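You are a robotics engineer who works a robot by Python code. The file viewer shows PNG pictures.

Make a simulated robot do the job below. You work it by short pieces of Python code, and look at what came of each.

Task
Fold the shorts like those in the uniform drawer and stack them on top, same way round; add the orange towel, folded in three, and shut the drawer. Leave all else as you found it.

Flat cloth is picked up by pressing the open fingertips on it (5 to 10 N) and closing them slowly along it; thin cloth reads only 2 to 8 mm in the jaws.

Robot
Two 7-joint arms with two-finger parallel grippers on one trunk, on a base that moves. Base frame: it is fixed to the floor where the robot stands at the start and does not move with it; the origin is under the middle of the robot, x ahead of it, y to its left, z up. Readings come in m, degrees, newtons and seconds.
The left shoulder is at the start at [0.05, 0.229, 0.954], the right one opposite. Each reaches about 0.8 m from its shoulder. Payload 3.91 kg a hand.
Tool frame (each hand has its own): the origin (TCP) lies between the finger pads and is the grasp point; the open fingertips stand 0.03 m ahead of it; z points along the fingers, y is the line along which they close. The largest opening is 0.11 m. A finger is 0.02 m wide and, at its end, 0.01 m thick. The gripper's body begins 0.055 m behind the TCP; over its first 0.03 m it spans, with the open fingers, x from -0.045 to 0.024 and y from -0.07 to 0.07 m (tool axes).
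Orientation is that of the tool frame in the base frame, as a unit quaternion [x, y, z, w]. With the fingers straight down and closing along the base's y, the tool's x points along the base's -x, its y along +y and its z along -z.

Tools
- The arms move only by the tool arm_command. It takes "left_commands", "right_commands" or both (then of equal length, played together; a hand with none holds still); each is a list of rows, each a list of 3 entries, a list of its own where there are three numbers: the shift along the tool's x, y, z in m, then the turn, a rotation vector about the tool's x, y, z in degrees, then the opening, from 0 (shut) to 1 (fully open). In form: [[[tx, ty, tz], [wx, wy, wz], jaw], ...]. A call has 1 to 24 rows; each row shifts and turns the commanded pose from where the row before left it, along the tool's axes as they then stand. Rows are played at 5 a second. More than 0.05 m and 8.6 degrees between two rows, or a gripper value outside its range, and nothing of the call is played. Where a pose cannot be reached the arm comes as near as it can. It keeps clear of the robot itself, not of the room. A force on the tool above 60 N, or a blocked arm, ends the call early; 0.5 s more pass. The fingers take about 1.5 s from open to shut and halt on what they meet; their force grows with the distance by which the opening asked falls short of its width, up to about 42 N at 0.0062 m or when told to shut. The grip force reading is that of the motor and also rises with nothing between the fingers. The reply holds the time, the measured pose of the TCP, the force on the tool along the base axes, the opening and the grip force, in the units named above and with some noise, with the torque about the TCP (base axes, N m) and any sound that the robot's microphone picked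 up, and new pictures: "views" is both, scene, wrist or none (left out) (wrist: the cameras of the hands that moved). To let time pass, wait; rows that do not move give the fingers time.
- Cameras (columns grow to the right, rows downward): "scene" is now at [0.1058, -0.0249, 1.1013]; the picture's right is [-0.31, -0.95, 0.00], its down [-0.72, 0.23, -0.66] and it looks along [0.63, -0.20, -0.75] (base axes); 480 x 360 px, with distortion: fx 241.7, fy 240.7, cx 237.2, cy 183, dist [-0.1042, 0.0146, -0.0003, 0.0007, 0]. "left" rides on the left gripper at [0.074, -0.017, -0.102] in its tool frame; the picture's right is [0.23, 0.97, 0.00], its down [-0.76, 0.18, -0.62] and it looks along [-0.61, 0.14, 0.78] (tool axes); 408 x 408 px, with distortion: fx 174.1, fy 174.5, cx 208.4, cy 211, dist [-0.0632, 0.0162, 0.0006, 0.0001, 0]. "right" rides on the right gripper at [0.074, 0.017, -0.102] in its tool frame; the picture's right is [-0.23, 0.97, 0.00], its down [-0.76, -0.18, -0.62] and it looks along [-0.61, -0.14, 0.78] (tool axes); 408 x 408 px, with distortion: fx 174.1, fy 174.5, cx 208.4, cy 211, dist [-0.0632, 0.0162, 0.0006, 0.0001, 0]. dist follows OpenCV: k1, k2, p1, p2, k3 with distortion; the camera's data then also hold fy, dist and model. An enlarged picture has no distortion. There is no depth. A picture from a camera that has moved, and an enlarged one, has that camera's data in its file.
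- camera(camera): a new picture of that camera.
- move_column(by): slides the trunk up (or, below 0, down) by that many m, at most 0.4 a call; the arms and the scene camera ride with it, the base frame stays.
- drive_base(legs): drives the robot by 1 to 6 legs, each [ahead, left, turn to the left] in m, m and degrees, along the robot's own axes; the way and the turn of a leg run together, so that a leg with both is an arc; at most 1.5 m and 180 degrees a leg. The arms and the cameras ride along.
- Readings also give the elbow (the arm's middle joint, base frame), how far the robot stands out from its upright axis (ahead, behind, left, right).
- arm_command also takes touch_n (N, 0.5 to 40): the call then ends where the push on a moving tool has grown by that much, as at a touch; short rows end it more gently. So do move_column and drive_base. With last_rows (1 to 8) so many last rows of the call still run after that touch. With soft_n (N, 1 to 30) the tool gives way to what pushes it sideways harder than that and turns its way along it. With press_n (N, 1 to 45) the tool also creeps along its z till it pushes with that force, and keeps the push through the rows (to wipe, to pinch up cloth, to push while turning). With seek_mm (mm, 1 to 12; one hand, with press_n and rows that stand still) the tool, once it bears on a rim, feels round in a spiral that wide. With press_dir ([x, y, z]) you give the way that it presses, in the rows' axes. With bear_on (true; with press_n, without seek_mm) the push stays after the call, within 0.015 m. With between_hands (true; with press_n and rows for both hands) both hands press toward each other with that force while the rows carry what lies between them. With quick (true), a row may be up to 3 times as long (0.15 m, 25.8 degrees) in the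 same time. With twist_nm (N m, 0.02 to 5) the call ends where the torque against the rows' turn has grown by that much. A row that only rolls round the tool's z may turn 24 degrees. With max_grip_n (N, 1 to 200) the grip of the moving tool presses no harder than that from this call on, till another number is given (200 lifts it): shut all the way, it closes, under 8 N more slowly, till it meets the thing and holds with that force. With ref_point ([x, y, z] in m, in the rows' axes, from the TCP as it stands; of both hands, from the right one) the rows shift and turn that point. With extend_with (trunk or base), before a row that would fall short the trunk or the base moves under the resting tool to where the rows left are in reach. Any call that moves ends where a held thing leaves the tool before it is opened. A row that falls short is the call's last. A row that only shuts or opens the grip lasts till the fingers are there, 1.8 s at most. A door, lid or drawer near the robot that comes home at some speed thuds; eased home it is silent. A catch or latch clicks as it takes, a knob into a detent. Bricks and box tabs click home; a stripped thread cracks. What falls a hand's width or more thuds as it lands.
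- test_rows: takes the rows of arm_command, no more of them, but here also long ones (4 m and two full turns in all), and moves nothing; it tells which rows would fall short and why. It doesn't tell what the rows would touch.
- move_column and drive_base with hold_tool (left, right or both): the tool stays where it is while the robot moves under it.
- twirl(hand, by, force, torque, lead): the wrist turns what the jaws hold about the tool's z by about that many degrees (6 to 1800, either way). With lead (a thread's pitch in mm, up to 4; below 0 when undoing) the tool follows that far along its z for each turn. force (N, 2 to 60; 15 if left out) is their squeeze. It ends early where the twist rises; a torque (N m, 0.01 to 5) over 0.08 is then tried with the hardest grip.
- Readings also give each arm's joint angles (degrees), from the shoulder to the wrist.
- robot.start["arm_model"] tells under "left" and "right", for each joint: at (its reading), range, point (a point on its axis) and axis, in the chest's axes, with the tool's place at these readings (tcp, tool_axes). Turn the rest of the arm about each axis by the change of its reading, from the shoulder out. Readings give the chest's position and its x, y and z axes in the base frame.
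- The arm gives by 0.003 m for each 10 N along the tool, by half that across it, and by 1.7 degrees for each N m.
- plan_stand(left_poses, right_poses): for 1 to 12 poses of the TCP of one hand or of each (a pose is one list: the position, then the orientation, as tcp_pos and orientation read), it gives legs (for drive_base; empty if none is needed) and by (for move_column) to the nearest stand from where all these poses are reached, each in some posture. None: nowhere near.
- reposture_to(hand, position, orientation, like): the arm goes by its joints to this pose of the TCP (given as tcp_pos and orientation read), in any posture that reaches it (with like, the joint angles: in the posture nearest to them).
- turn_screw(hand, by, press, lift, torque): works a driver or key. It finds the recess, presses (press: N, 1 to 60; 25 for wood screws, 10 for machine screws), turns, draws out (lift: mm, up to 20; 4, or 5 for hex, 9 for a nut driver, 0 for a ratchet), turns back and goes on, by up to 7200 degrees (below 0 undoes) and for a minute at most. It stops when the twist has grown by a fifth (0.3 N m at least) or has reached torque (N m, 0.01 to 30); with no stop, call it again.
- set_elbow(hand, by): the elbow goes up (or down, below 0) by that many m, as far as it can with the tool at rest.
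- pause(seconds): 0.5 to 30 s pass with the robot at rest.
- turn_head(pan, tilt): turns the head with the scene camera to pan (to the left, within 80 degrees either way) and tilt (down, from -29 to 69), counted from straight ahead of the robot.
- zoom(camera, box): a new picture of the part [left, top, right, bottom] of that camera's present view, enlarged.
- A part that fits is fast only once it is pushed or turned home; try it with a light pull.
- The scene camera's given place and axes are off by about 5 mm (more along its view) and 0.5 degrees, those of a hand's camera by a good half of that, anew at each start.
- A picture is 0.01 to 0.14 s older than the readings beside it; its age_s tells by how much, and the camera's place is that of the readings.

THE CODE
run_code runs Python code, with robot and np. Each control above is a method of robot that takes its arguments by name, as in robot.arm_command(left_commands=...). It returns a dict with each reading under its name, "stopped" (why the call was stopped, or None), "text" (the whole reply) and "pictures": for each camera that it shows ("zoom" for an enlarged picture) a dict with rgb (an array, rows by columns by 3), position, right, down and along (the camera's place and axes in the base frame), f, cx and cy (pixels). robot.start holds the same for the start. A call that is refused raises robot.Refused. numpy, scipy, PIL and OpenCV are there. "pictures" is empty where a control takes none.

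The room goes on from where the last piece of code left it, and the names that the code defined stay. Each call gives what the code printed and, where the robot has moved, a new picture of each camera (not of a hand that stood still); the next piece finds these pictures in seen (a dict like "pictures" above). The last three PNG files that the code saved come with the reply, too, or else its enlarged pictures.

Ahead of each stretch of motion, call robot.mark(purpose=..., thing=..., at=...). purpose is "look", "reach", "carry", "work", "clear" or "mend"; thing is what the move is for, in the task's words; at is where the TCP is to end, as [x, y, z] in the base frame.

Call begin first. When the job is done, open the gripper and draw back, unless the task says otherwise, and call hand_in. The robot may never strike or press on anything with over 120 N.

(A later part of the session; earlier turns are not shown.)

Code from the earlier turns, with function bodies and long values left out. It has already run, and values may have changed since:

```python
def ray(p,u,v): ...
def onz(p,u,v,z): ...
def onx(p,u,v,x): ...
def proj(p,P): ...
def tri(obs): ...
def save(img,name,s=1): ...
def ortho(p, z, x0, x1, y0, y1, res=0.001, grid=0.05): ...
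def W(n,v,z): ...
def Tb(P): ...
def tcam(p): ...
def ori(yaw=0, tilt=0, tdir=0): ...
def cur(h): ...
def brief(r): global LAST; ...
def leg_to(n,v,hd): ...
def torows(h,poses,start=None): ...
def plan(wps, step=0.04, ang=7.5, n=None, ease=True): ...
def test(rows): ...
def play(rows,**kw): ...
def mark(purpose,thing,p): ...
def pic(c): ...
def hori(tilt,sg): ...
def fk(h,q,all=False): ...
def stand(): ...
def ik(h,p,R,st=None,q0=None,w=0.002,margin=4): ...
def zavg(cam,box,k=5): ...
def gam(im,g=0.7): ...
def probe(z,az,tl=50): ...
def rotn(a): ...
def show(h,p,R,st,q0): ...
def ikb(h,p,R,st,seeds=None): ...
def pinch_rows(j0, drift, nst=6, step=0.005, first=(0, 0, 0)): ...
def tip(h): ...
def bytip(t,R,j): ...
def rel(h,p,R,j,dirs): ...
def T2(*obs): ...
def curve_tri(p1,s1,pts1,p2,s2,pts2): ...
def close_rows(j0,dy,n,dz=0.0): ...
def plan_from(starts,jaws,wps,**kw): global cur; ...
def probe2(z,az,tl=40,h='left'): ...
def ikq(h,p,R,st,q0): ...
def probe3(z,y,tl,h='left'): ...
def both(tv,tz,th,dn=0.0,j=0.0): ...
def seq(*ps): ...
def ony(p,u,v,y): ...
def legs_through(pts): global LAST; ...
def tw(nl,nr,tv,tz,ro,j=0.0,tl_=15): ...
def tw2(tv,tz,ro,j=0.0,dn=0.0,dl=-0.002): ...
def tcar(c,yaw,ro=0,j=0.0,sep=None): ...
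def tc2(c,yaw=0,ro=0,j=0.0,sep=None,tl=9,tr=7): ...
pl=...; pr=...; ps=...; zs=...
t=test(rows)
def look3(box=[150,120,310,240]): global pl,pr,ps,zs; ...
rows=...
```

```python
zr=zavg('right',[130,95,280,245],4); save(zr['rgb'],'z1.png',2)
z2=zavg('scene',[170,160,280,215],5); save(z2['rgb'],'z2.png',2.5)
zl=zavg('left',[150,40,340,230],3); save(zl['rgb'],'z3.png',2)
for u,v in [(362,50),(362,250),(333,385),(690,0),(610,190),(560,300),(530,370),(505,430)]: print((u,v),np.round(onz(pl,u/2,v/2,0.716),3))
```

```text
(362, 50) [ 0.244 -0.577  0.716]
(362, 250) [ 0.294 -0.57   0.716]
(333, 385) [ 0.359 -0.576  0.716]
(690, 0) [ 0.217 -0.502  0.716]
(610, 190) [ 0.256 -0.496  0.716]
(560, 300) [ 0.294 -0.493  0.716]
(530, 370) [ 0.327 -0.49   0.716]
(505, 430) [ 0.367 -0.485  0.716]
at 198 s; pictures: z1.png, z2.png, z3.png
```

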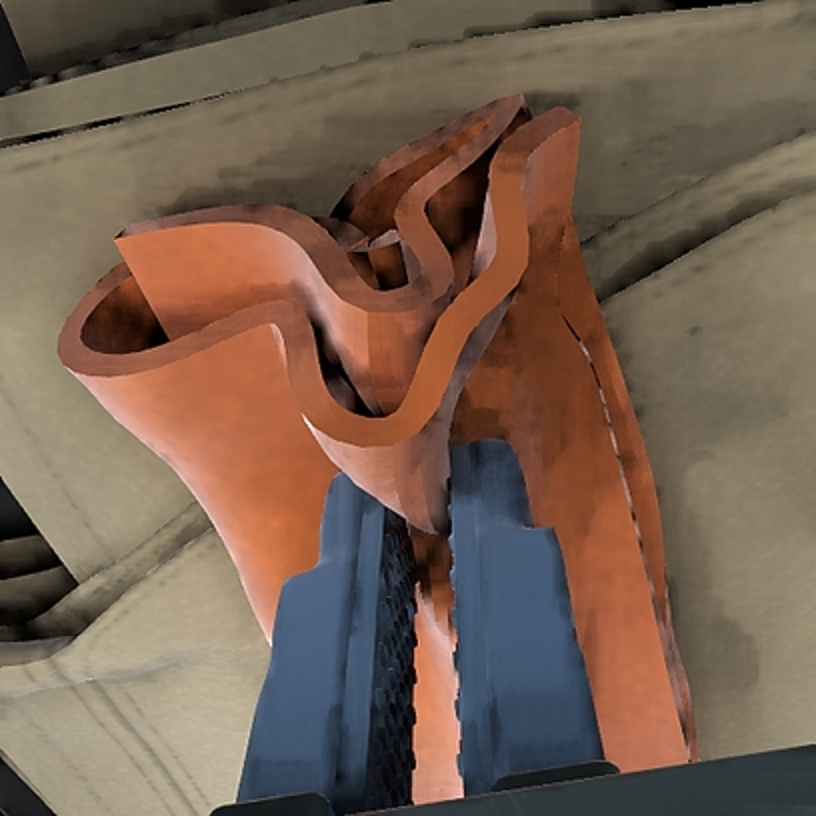

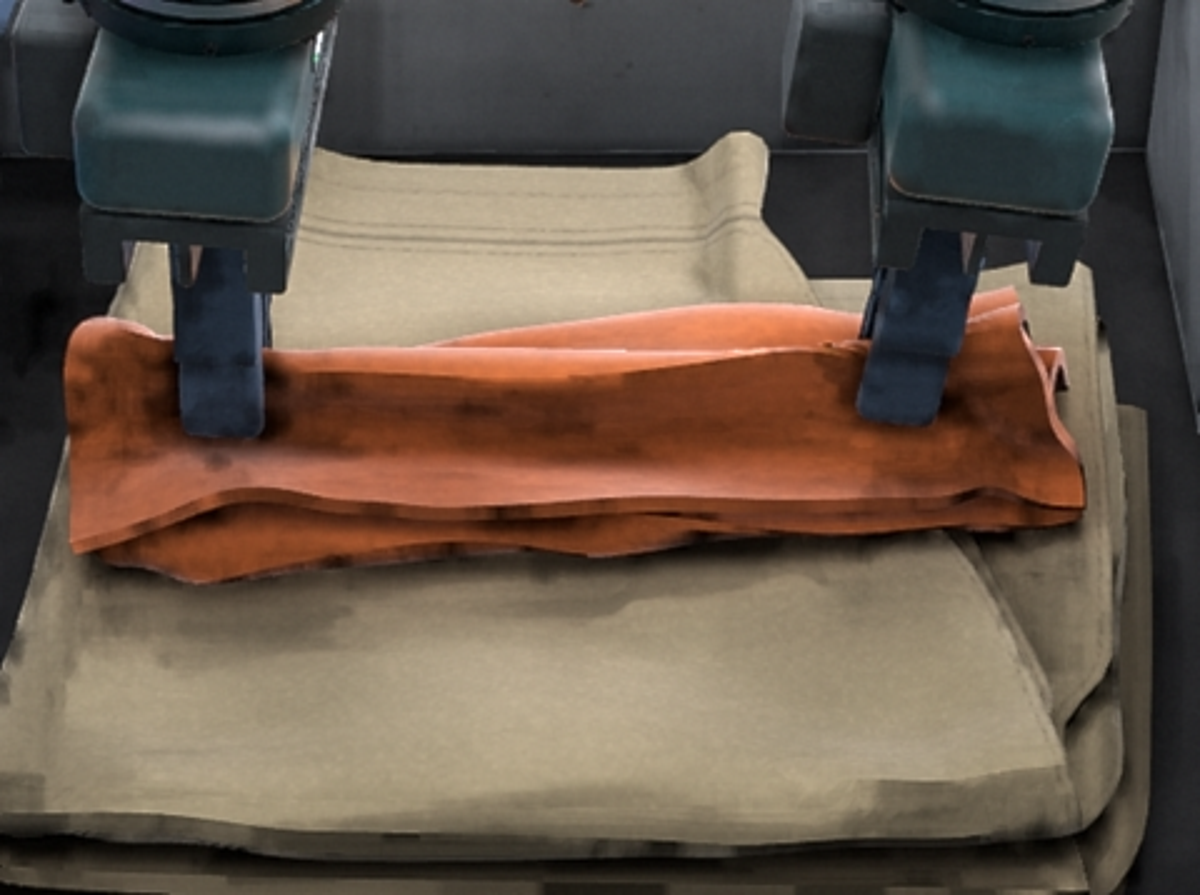

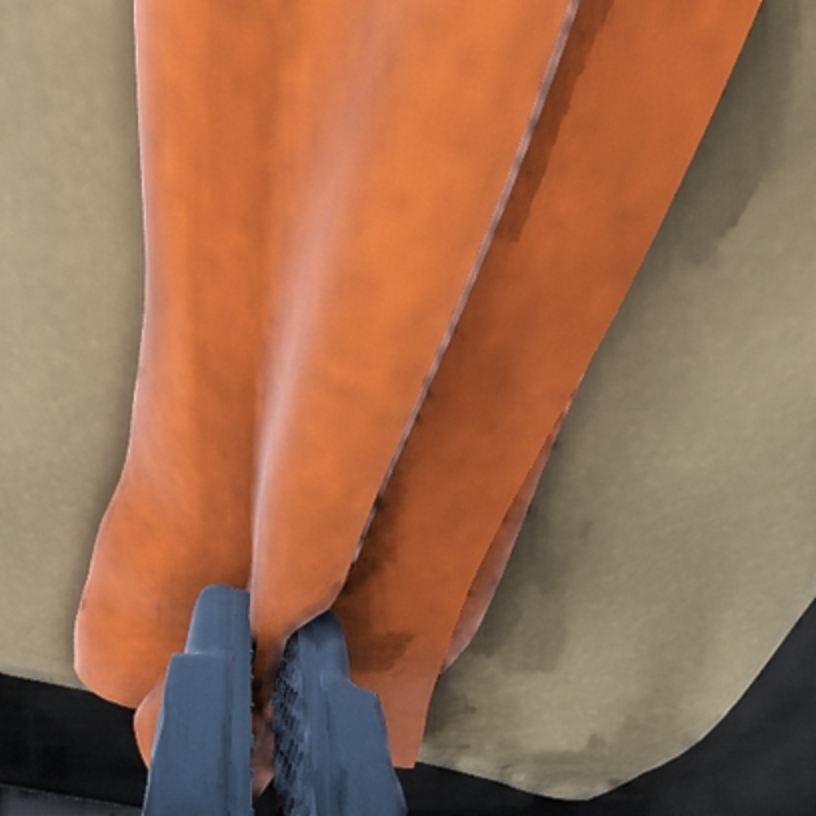

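```python
for u,v in [(850,212),(893,185),(820,170)]: print(np.round(ony(zs,u/2,v/2,-0.524),3))
rows=plan(seq(tc2([0.250,-0.541,0.700],0,0,sep=0.174,tl=5,tr=3)),step=0.004,ang=1.5,ease=False)
r=play(rows,views='none',touch_n=2.0)
print(tip('left'),tip('right'))
```

```text
[ 0.061 -0.524  0.838]
[ 0.045 -0.524  0.852]
[ 0.077 -0.524  0.86 ]
t 199.0 stop=stopped in row 4 (right hand): the force on the tool changed by as much as was asked; the commanded pose now lies on the row's line, as far along as the tool got base=[0.1741, 0.126, -76.1] (n,v)=[0.199  0.0812] chest z 1.033
 l p=[ 0.3331 -0.5405  0.7445] z=[ 0.11  0.01 -0.99] y=[-0.01  1.    0.01] F=[-1.7 -0.2  1.7] w=0.0077 g=30.0 q=[86, 2, -111, 30, -79, 79, -63] el=[ 0.42 -0.27  1.  ]
 r p=[ 0.1596 -0.5408  0.7445] z=[ 0.11  0.   -0.99] y=[-0.  1.  0.] F=[ 2.1 -0.4  0.6] w=0.0086 g=32.5 q=[79, -10, -76, 12, 78, -80, -69] el=[ 0.04 -0.26  0.98]
left joints allow a turn about the tool's z of: [110.0, -230.0]
right joints allow a turn about the tool's z of: [240.0, -100.0]
stops so far: 1
stopped in row 4 (right hand): the force on the tool changed by as much as was asked; the commanded pose now lies on the row's line, as far along as the tool got
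[ 0.3362 -0.5403  0.7147] [ 0.163  -0.5406  0.7147]
at 199 s; pictures: scene, right, left
```

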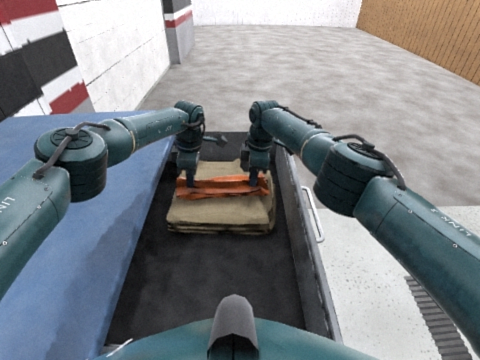

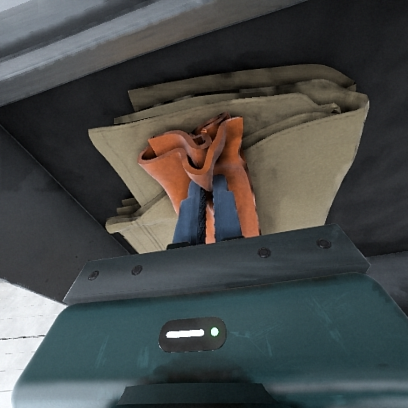

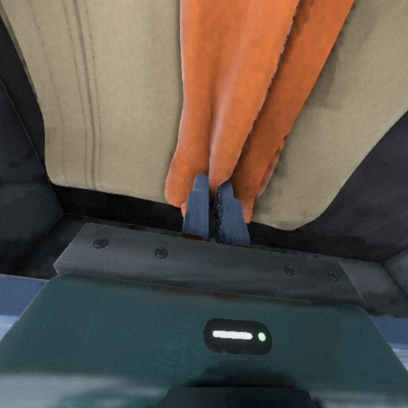

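```python
mark('work','orange towel',[0.25,-0.541,0.74])
rw=[[[0,0,0],[0,0,0],0.0]]*4+[[[0,0,0],[0,0,0],w/0.11] for w in (0.014,0.020,0.026,0.032,0.038,0.044,0.050,0.054)]+[[[0,0,0],[0,0,0],0.054/0.11]]
r=play({'left':rw,'right':rw},press_n=3.0,views='none'); look3()
```

```text
t 211.9 stop=None base=[0.1741, 0.126, -76.1] (n,v)=[0.199  0.0812] chest z 1.033
 l p=[ 0.3348 -0.5397  0.7369] z=[ 0.1   0.   -0.99] y=[-0.01  1.   -0.  ] F=[-0.9 -0.6  1.8] w=0.0541 g=0.0 q=[85, 3, -111, 30, -80, 78, -62] el=[ 0.43 -0.27  1.  ]
 r p=[ 0.1603 -0.5394  0.7351] z=[ 0.1   0.   -0.99] y=[-0.01  1.   -0.  ] F=[ 0.7 -0.2  1.5] w=0.0538 g=0.0 q=[78, -11, -76, 11, 77, -79, -69] el=[ 0.05 -0.26  0.97]
left joints allow a turn about the tool's z of: [110.0, -230.0]
right joints allow a turn about the tool's z of: [240.0, -100.0]
stops so far: 1
[ 0.3379 -0.5397  0.7071] [ 0.1634 -0.5394  0.7053]
at 212 s; pictures: scene, right, left, s.png, l.png, r.png
```

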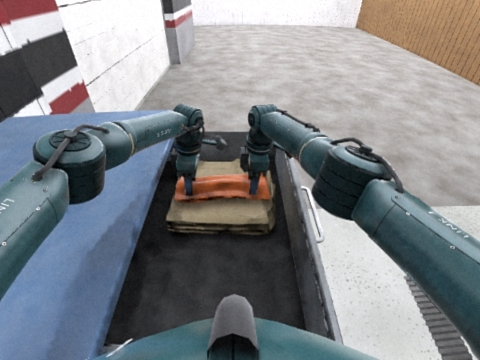

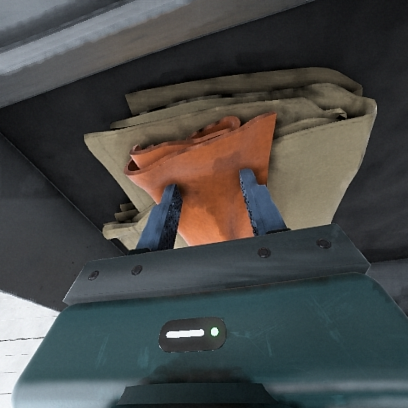

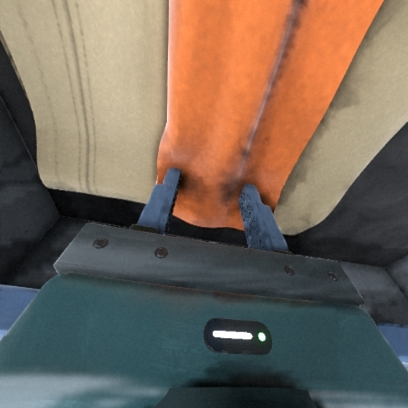

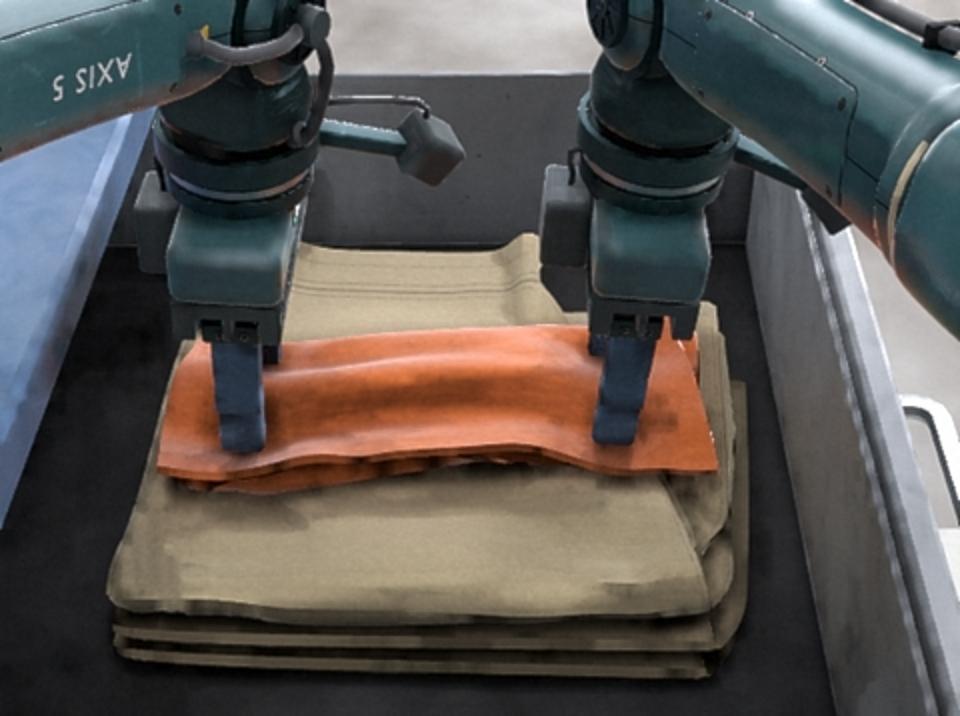

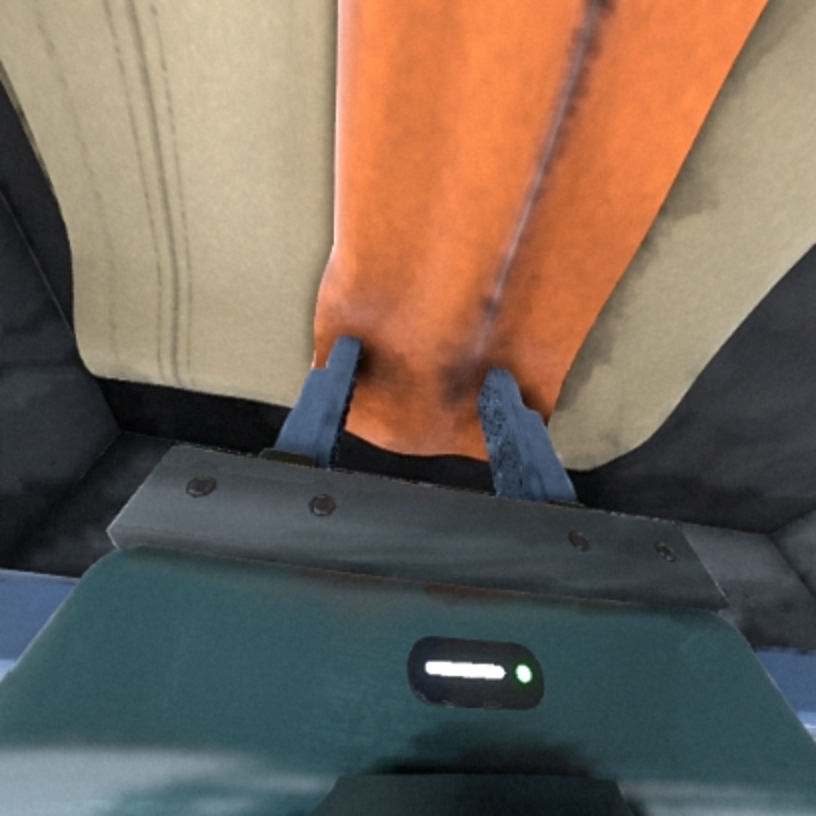

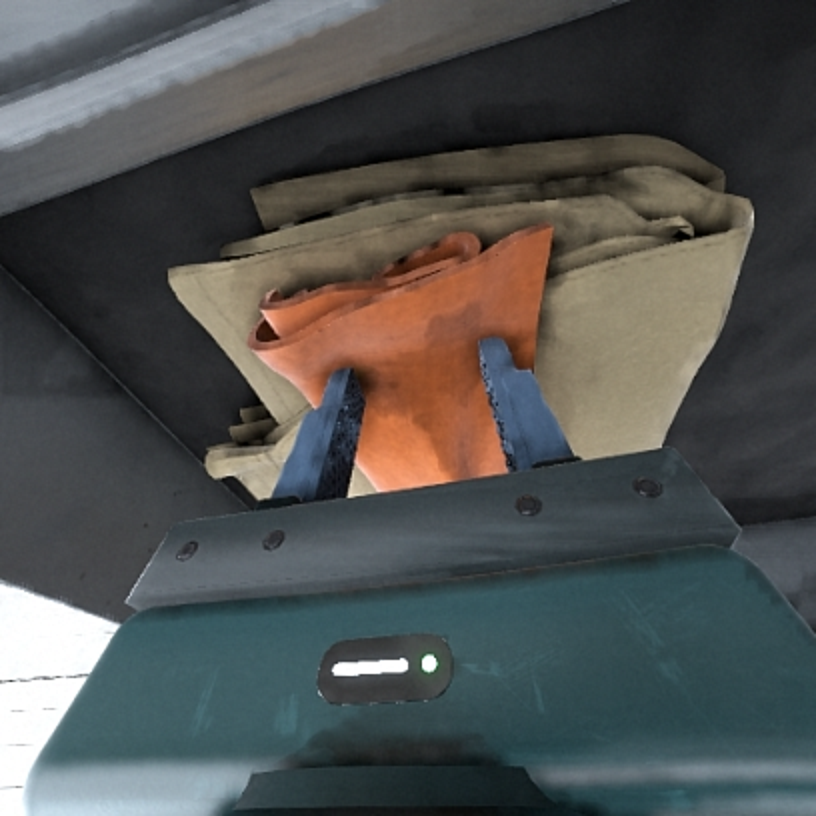

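```python
zr=zavg('right',[115,85,295,215],4); save(zr['rgb'],'z1.png',2.5)
z2=zavg('scene',[170,160,280,215],5); save(z2['rgb'],'z2.png',2.5)
o=ortho(pl,0.716,0.08,0.42,-0.72,-0.38,0.0005,0.02); save(o,'z3.png',1.2)
print(zr['rgb'].shape,z2['rgb'].shape)
```

```text
(408, 408, 3) (358, 480, 3)
at 212 s; pictures: z1.png, z2.png, z3.png
```

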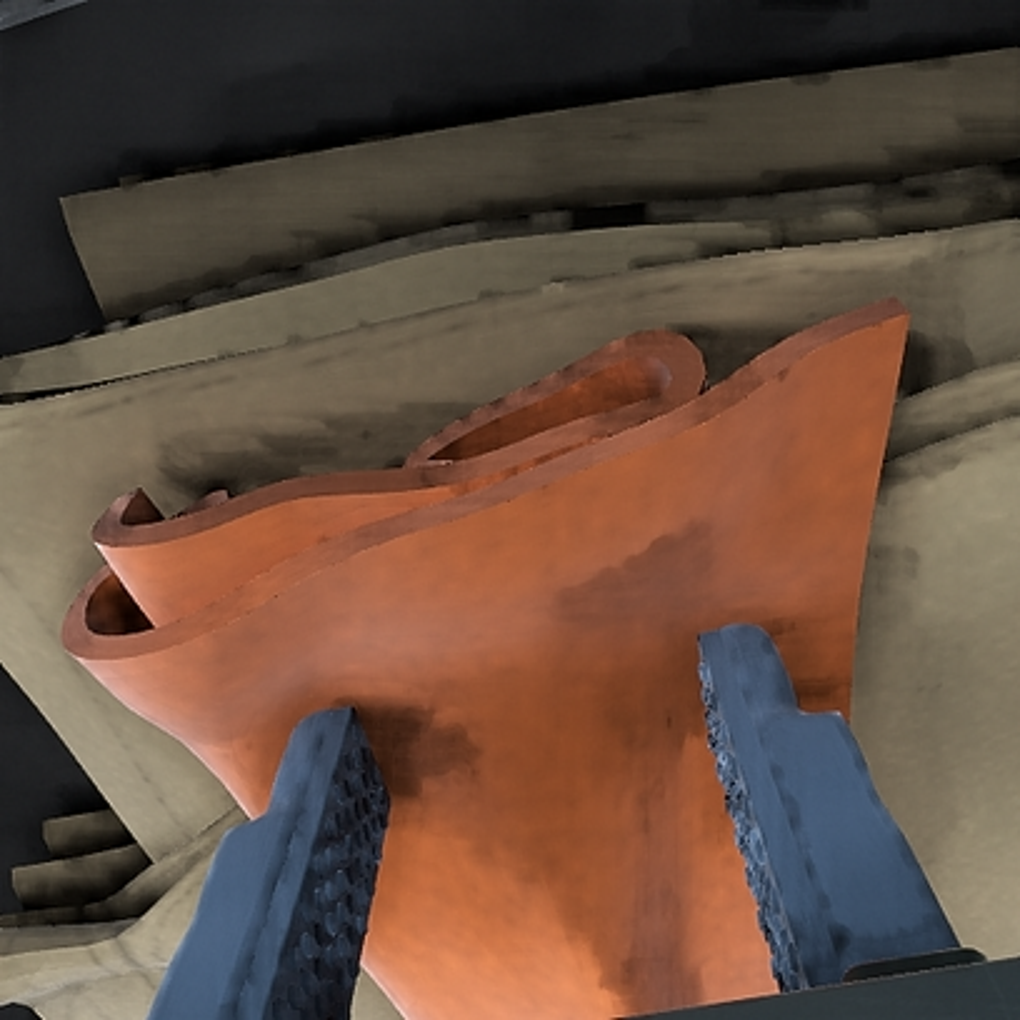

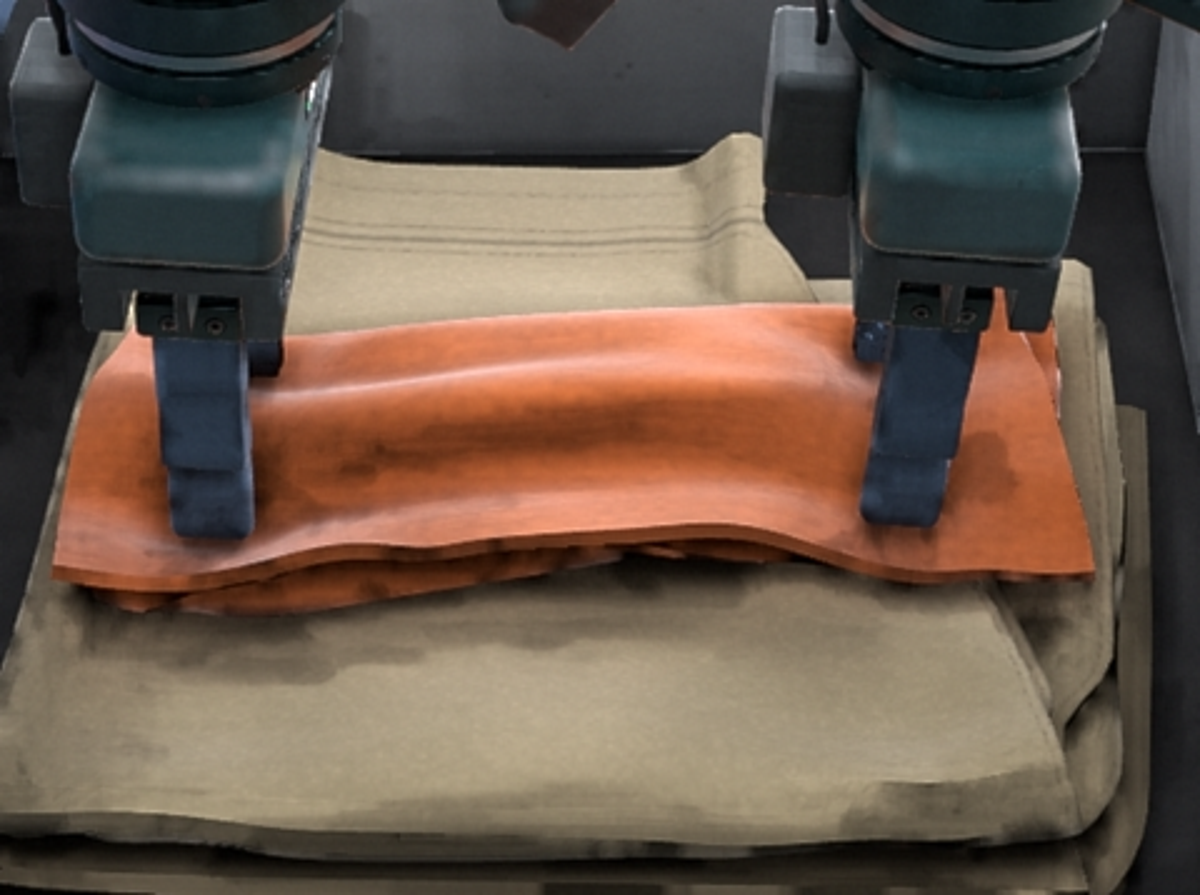

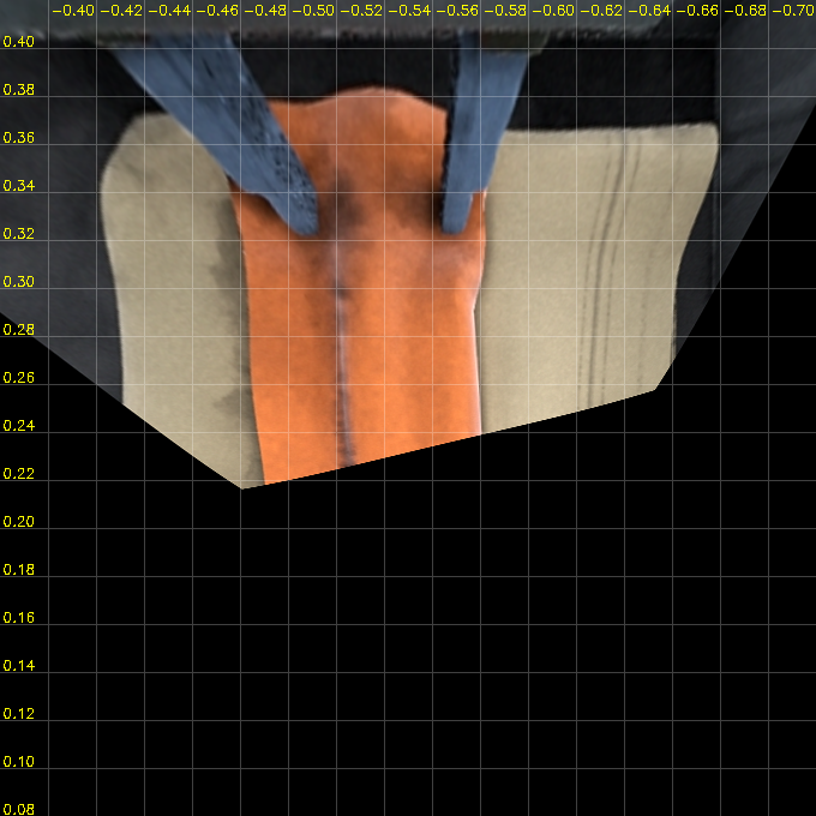

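```python
mark('clear','orange towel',[0.25,-0.541,0.81])
rows=plan(seq(tc2([0.250,-0.540,0.775],0,0,j=0.054/0.11,sep=0.174,tl=5,tr=5)),step=0.02)
r=play(rows,views='none')
pl=pic('left'); pr=pic('right')
zr=zavg('right',[115,65,295,245],4); save(zr['rgb'],'z1.png',2.5)
z2=zavg('scene',[170,160,280,215],5); save(z2['rgb'],'z2.png',2.5)
o=ortho(pl,0.718,0.08,0.42,-0.72,-0.38,0.0005,0.02); o2=ortho(pr,0.718,0.08,0.42,-0.72,-0.38,0.0005,0.02); save(np.hstack([o,o2]),'z3.png',1)
```

```text
t 214.1 stop=None base=[0.1741, 0.126, -76.1] (n,v)=[0.199  0.0812] chest z 1.033
 l p=[ 0.3339 -0.5404  0.8038] z=[ 0.09  0.   -1.  ] y=[0. 1. 0.] F=[0.  0.2 0. ] w=0.0544 g=0.1 q=[92, 6, -109, 37, -78, 83, -61] el=[ 0.44 -0.27  1.04]
 r p=[ 0.1608 -0.5414  0.8032] z=[ 0.09  0.   -1.  ] y=[0. 1. 0.] F=[ 0.9 -0.2 -0.2] w=0.0538 g=0.2 q=[82, -6, -72, 23, 75, -88, -62] el=[ 0.02 -0.27  1.  ]
left joints allow a turn about the tool's z of: [110.0, -230.0]
right joints allow a turn about the tool's z of: [230.0, -110.0]
stops so far: 1
at 214 s; pictures: scene, right, left, z1.png, z2.png, z3.png
```

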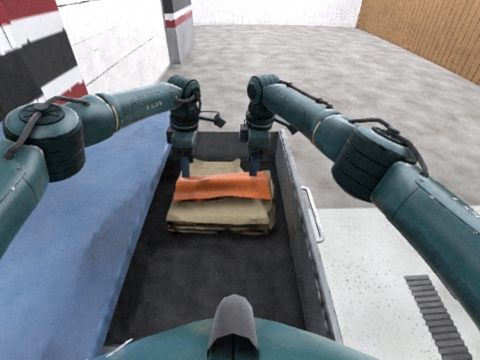

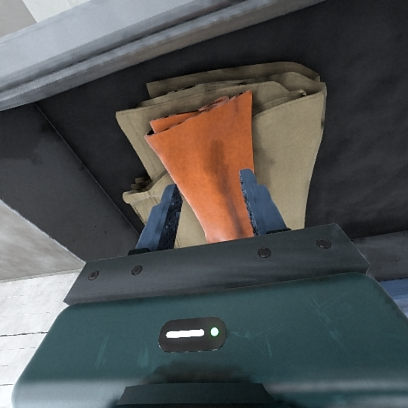

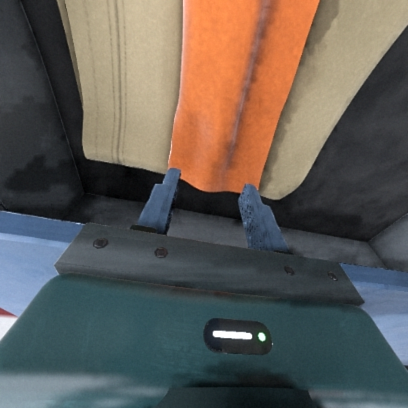

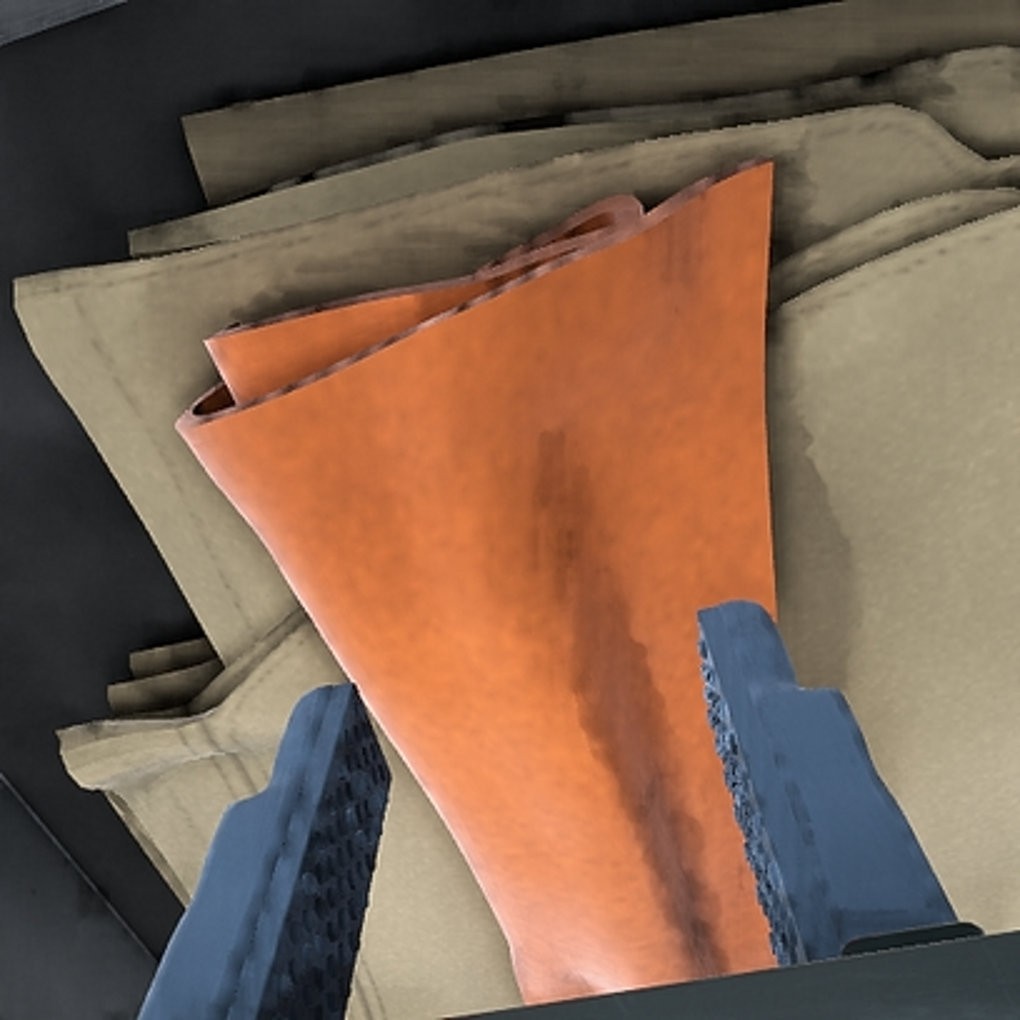

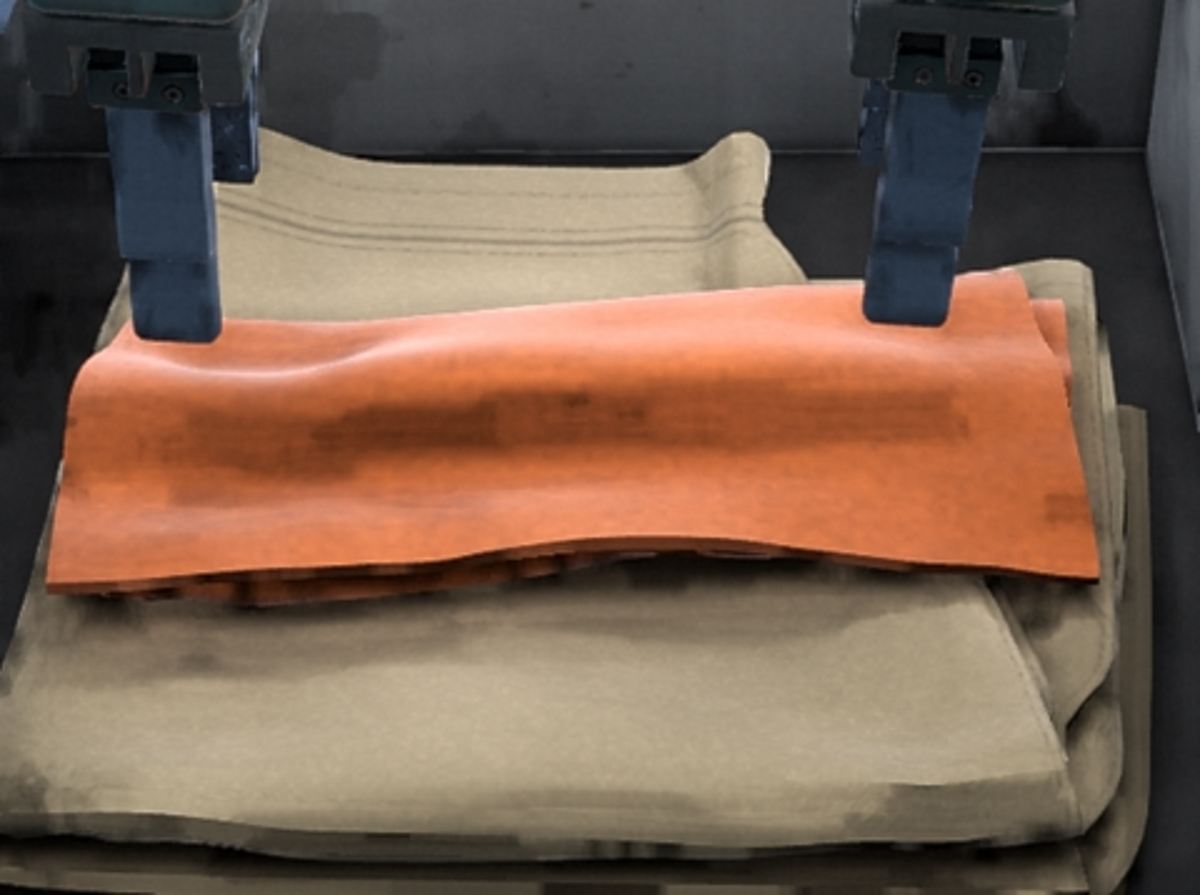

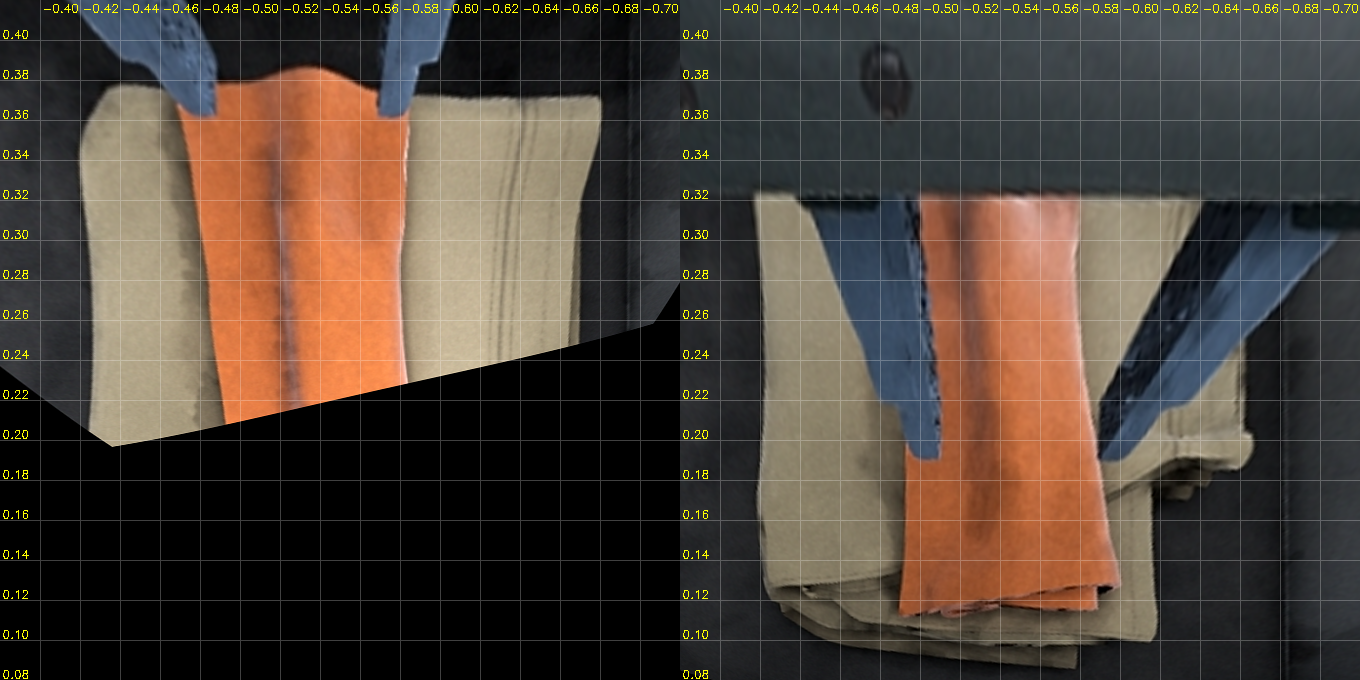

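```python
mark('work','orange towel',[0.25,-0.543,0.74])
A=tc2([0.25,-0.543,0.752],0,0,j=0.0,sep=0.102,tl=-12,tr=18)
rows=plan(seq(A),step=0.012,ang=4)
t=test(rows)
if 'every row' in t['text']:
    r=play(rows,views='none')
    B=tc2([0.25,-0.543,0.706],0,0,j=0.0,sep=0.102,tl=-12,tr=18)
    r=play(plan(seq(B),step=0.005,ease=False),views='none',touch_n=4.0)
    look3([170,150,280,225])
```

```text
6 rows: every row is in reach
t 215.7 stop=None base=[0.1741, 0.126, -76.1] (n,v)=[0.199  0.0812] chest z 1.033
 l p=[ 0.308  -0.5426  0.7813] z=[-0.21  0.   -0.98] y=[-0.  1.  0.] F=[-0.2 -0.   0. ] w=0.0000 g=32.3 q=[87, 10, -101, 37, -71, 76, -66] el=[ 0.46 -0.27  1.01]
 r p=[ 0.1889 -0.5429  0.7813] z=[ 0.31  0.   -0.95] y=[-0.  1.  0.] F=[ 0.5 -0.1  0. ] w=0.0000 g=32.3 q=[78, -5, -66, 23, 79, -81, -66] el=[ 0.02 -0.27  0.98]
left joints allow a turn about the tool's z of: [100.0, -240.0]
right joints allow a turn about the tool's z of: [230.0, -100.0]
stops so far: 1
t 218.6 stop=stopped in row 10 (right hand): the force on the tool changed by as much as was asked; the commanded pose now lies on the row's line, as far along as the tool got base=[0.1741, 0.126, -76.1] (n,v)=[0.199  0.0812] chest z 1.034
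 l p=[ 0.3072 -0.5428  0.7367] z=[-0.21 -0.   -0.98] y=[-0.  1. -0.] F=[-0.2 -0.6  2.4] w=0.0000 g=32.4 q=[82, 7, -101, 31, -72, 72, -69] el=[ 0.45 -0.27  0.99]
 r p=[ 0.1897 -0.5415  0.736 ] z=[ 0.31 -0.   -0.95] y=[ 0.  1. -0.] F=[1.  0.2 2.9] w=0.0000 g=32.5 q=[77, -11, -66, 9, 79, -75, -74] el=[ 0.05 -0.26  0.97]
left joints allow a turn about the tool's z of: [100.0, -240.0]
right joints allow a turn about the tool's z of: [240.0, -100.0]
stops so far: 1
stopped in row 10 (right hand): the force on the tool changed by as much as was asked; the commanded pose now lies on the row's line, as far along as the tool got
[ 0.3008 -0.5428  0.7074] [ 0.199  -0.5416  0.7075]
at 219 s; pictures: scene, right, left, s.png, l.png, r.png
```

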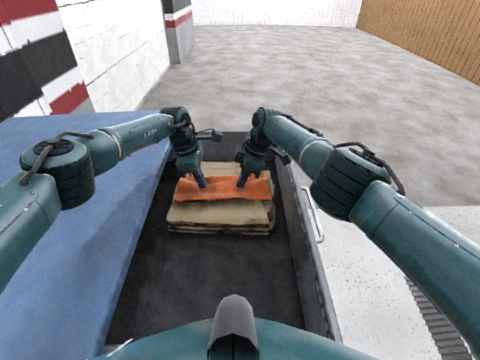

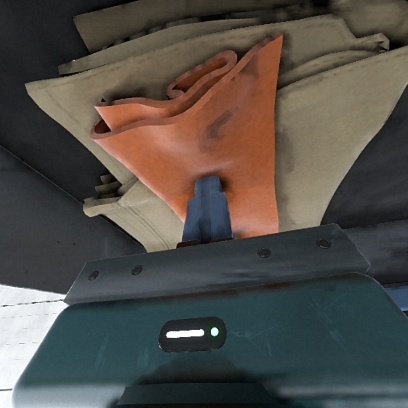

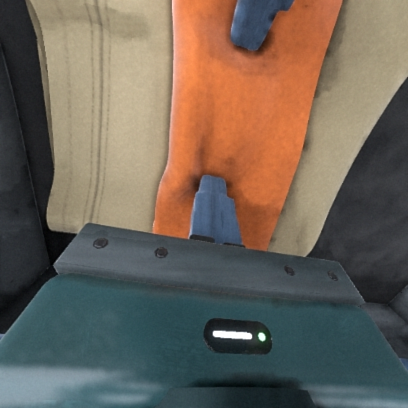

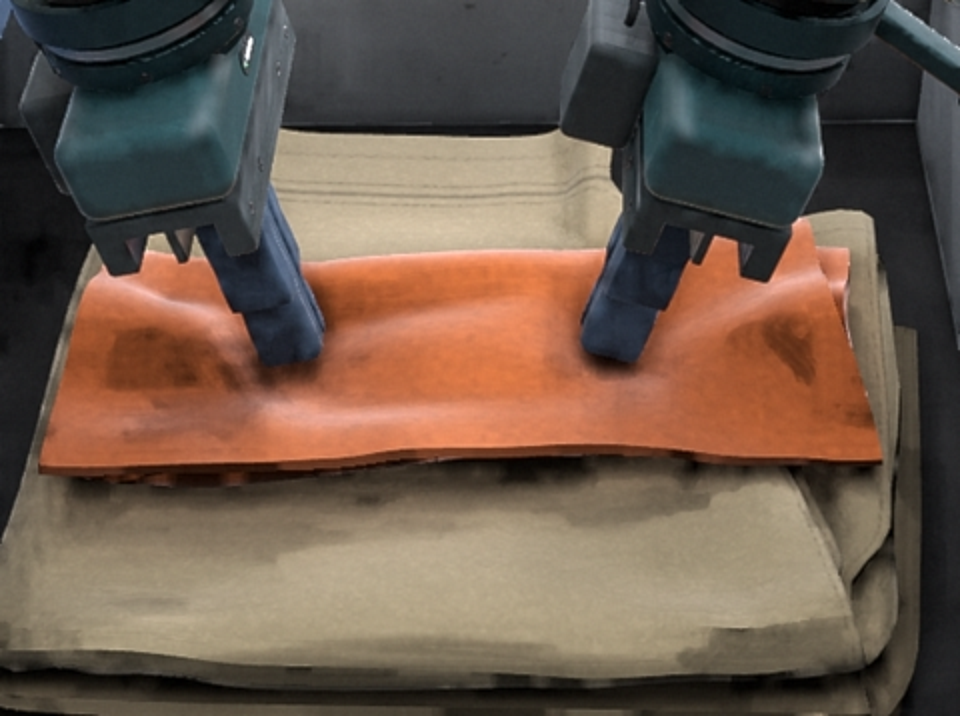

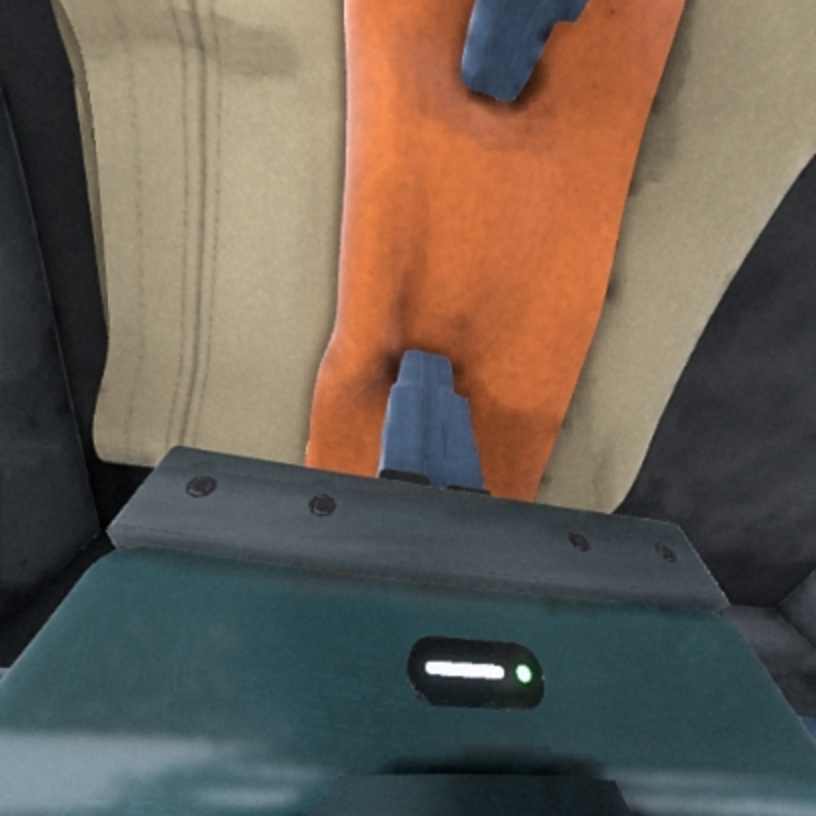

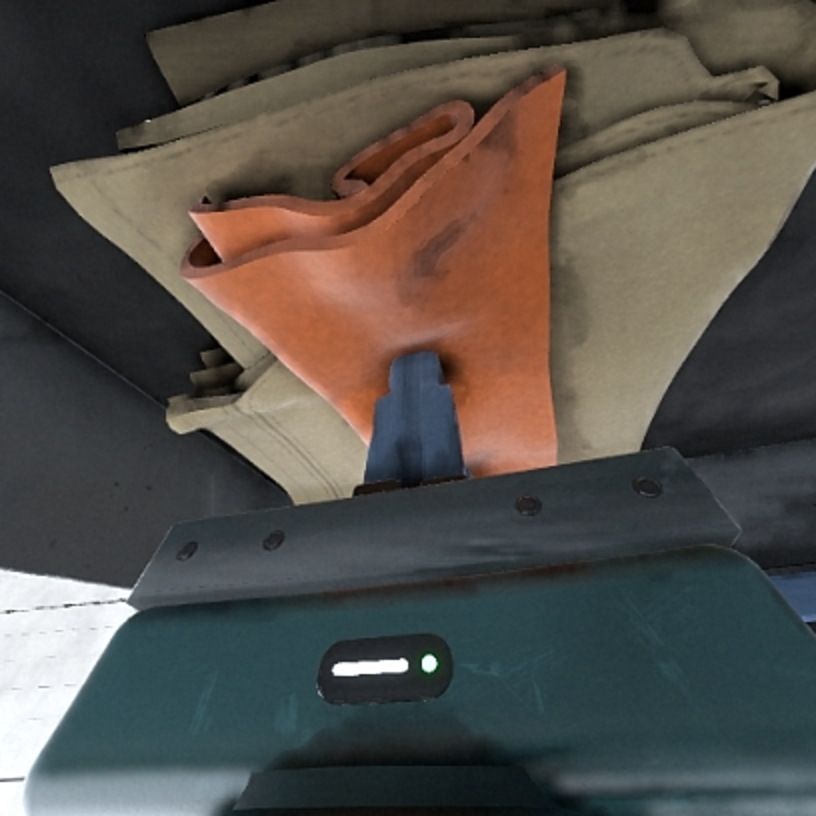

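```python
zr=zavg('right',[140,35,260,125],5); save(gam(zr['rgb']),'z1.png',2.5)
zr2=zavg('right',[75,20,295,160],5); save(zr2['rgb'],'z2.png',2.5)
o=ortho(pl,0.715,0.08,0.42,-0.72,-0.38,0.0005,0.02); o2=ortho(pr,0.715,0.08,0.42,-0.72,-0.38,0.0005,0.02); save(np.hstack([o,o2]),'z3.png',1)
```

```text
at 219 s; pictures: z1.png, z2.png, z3.png
```

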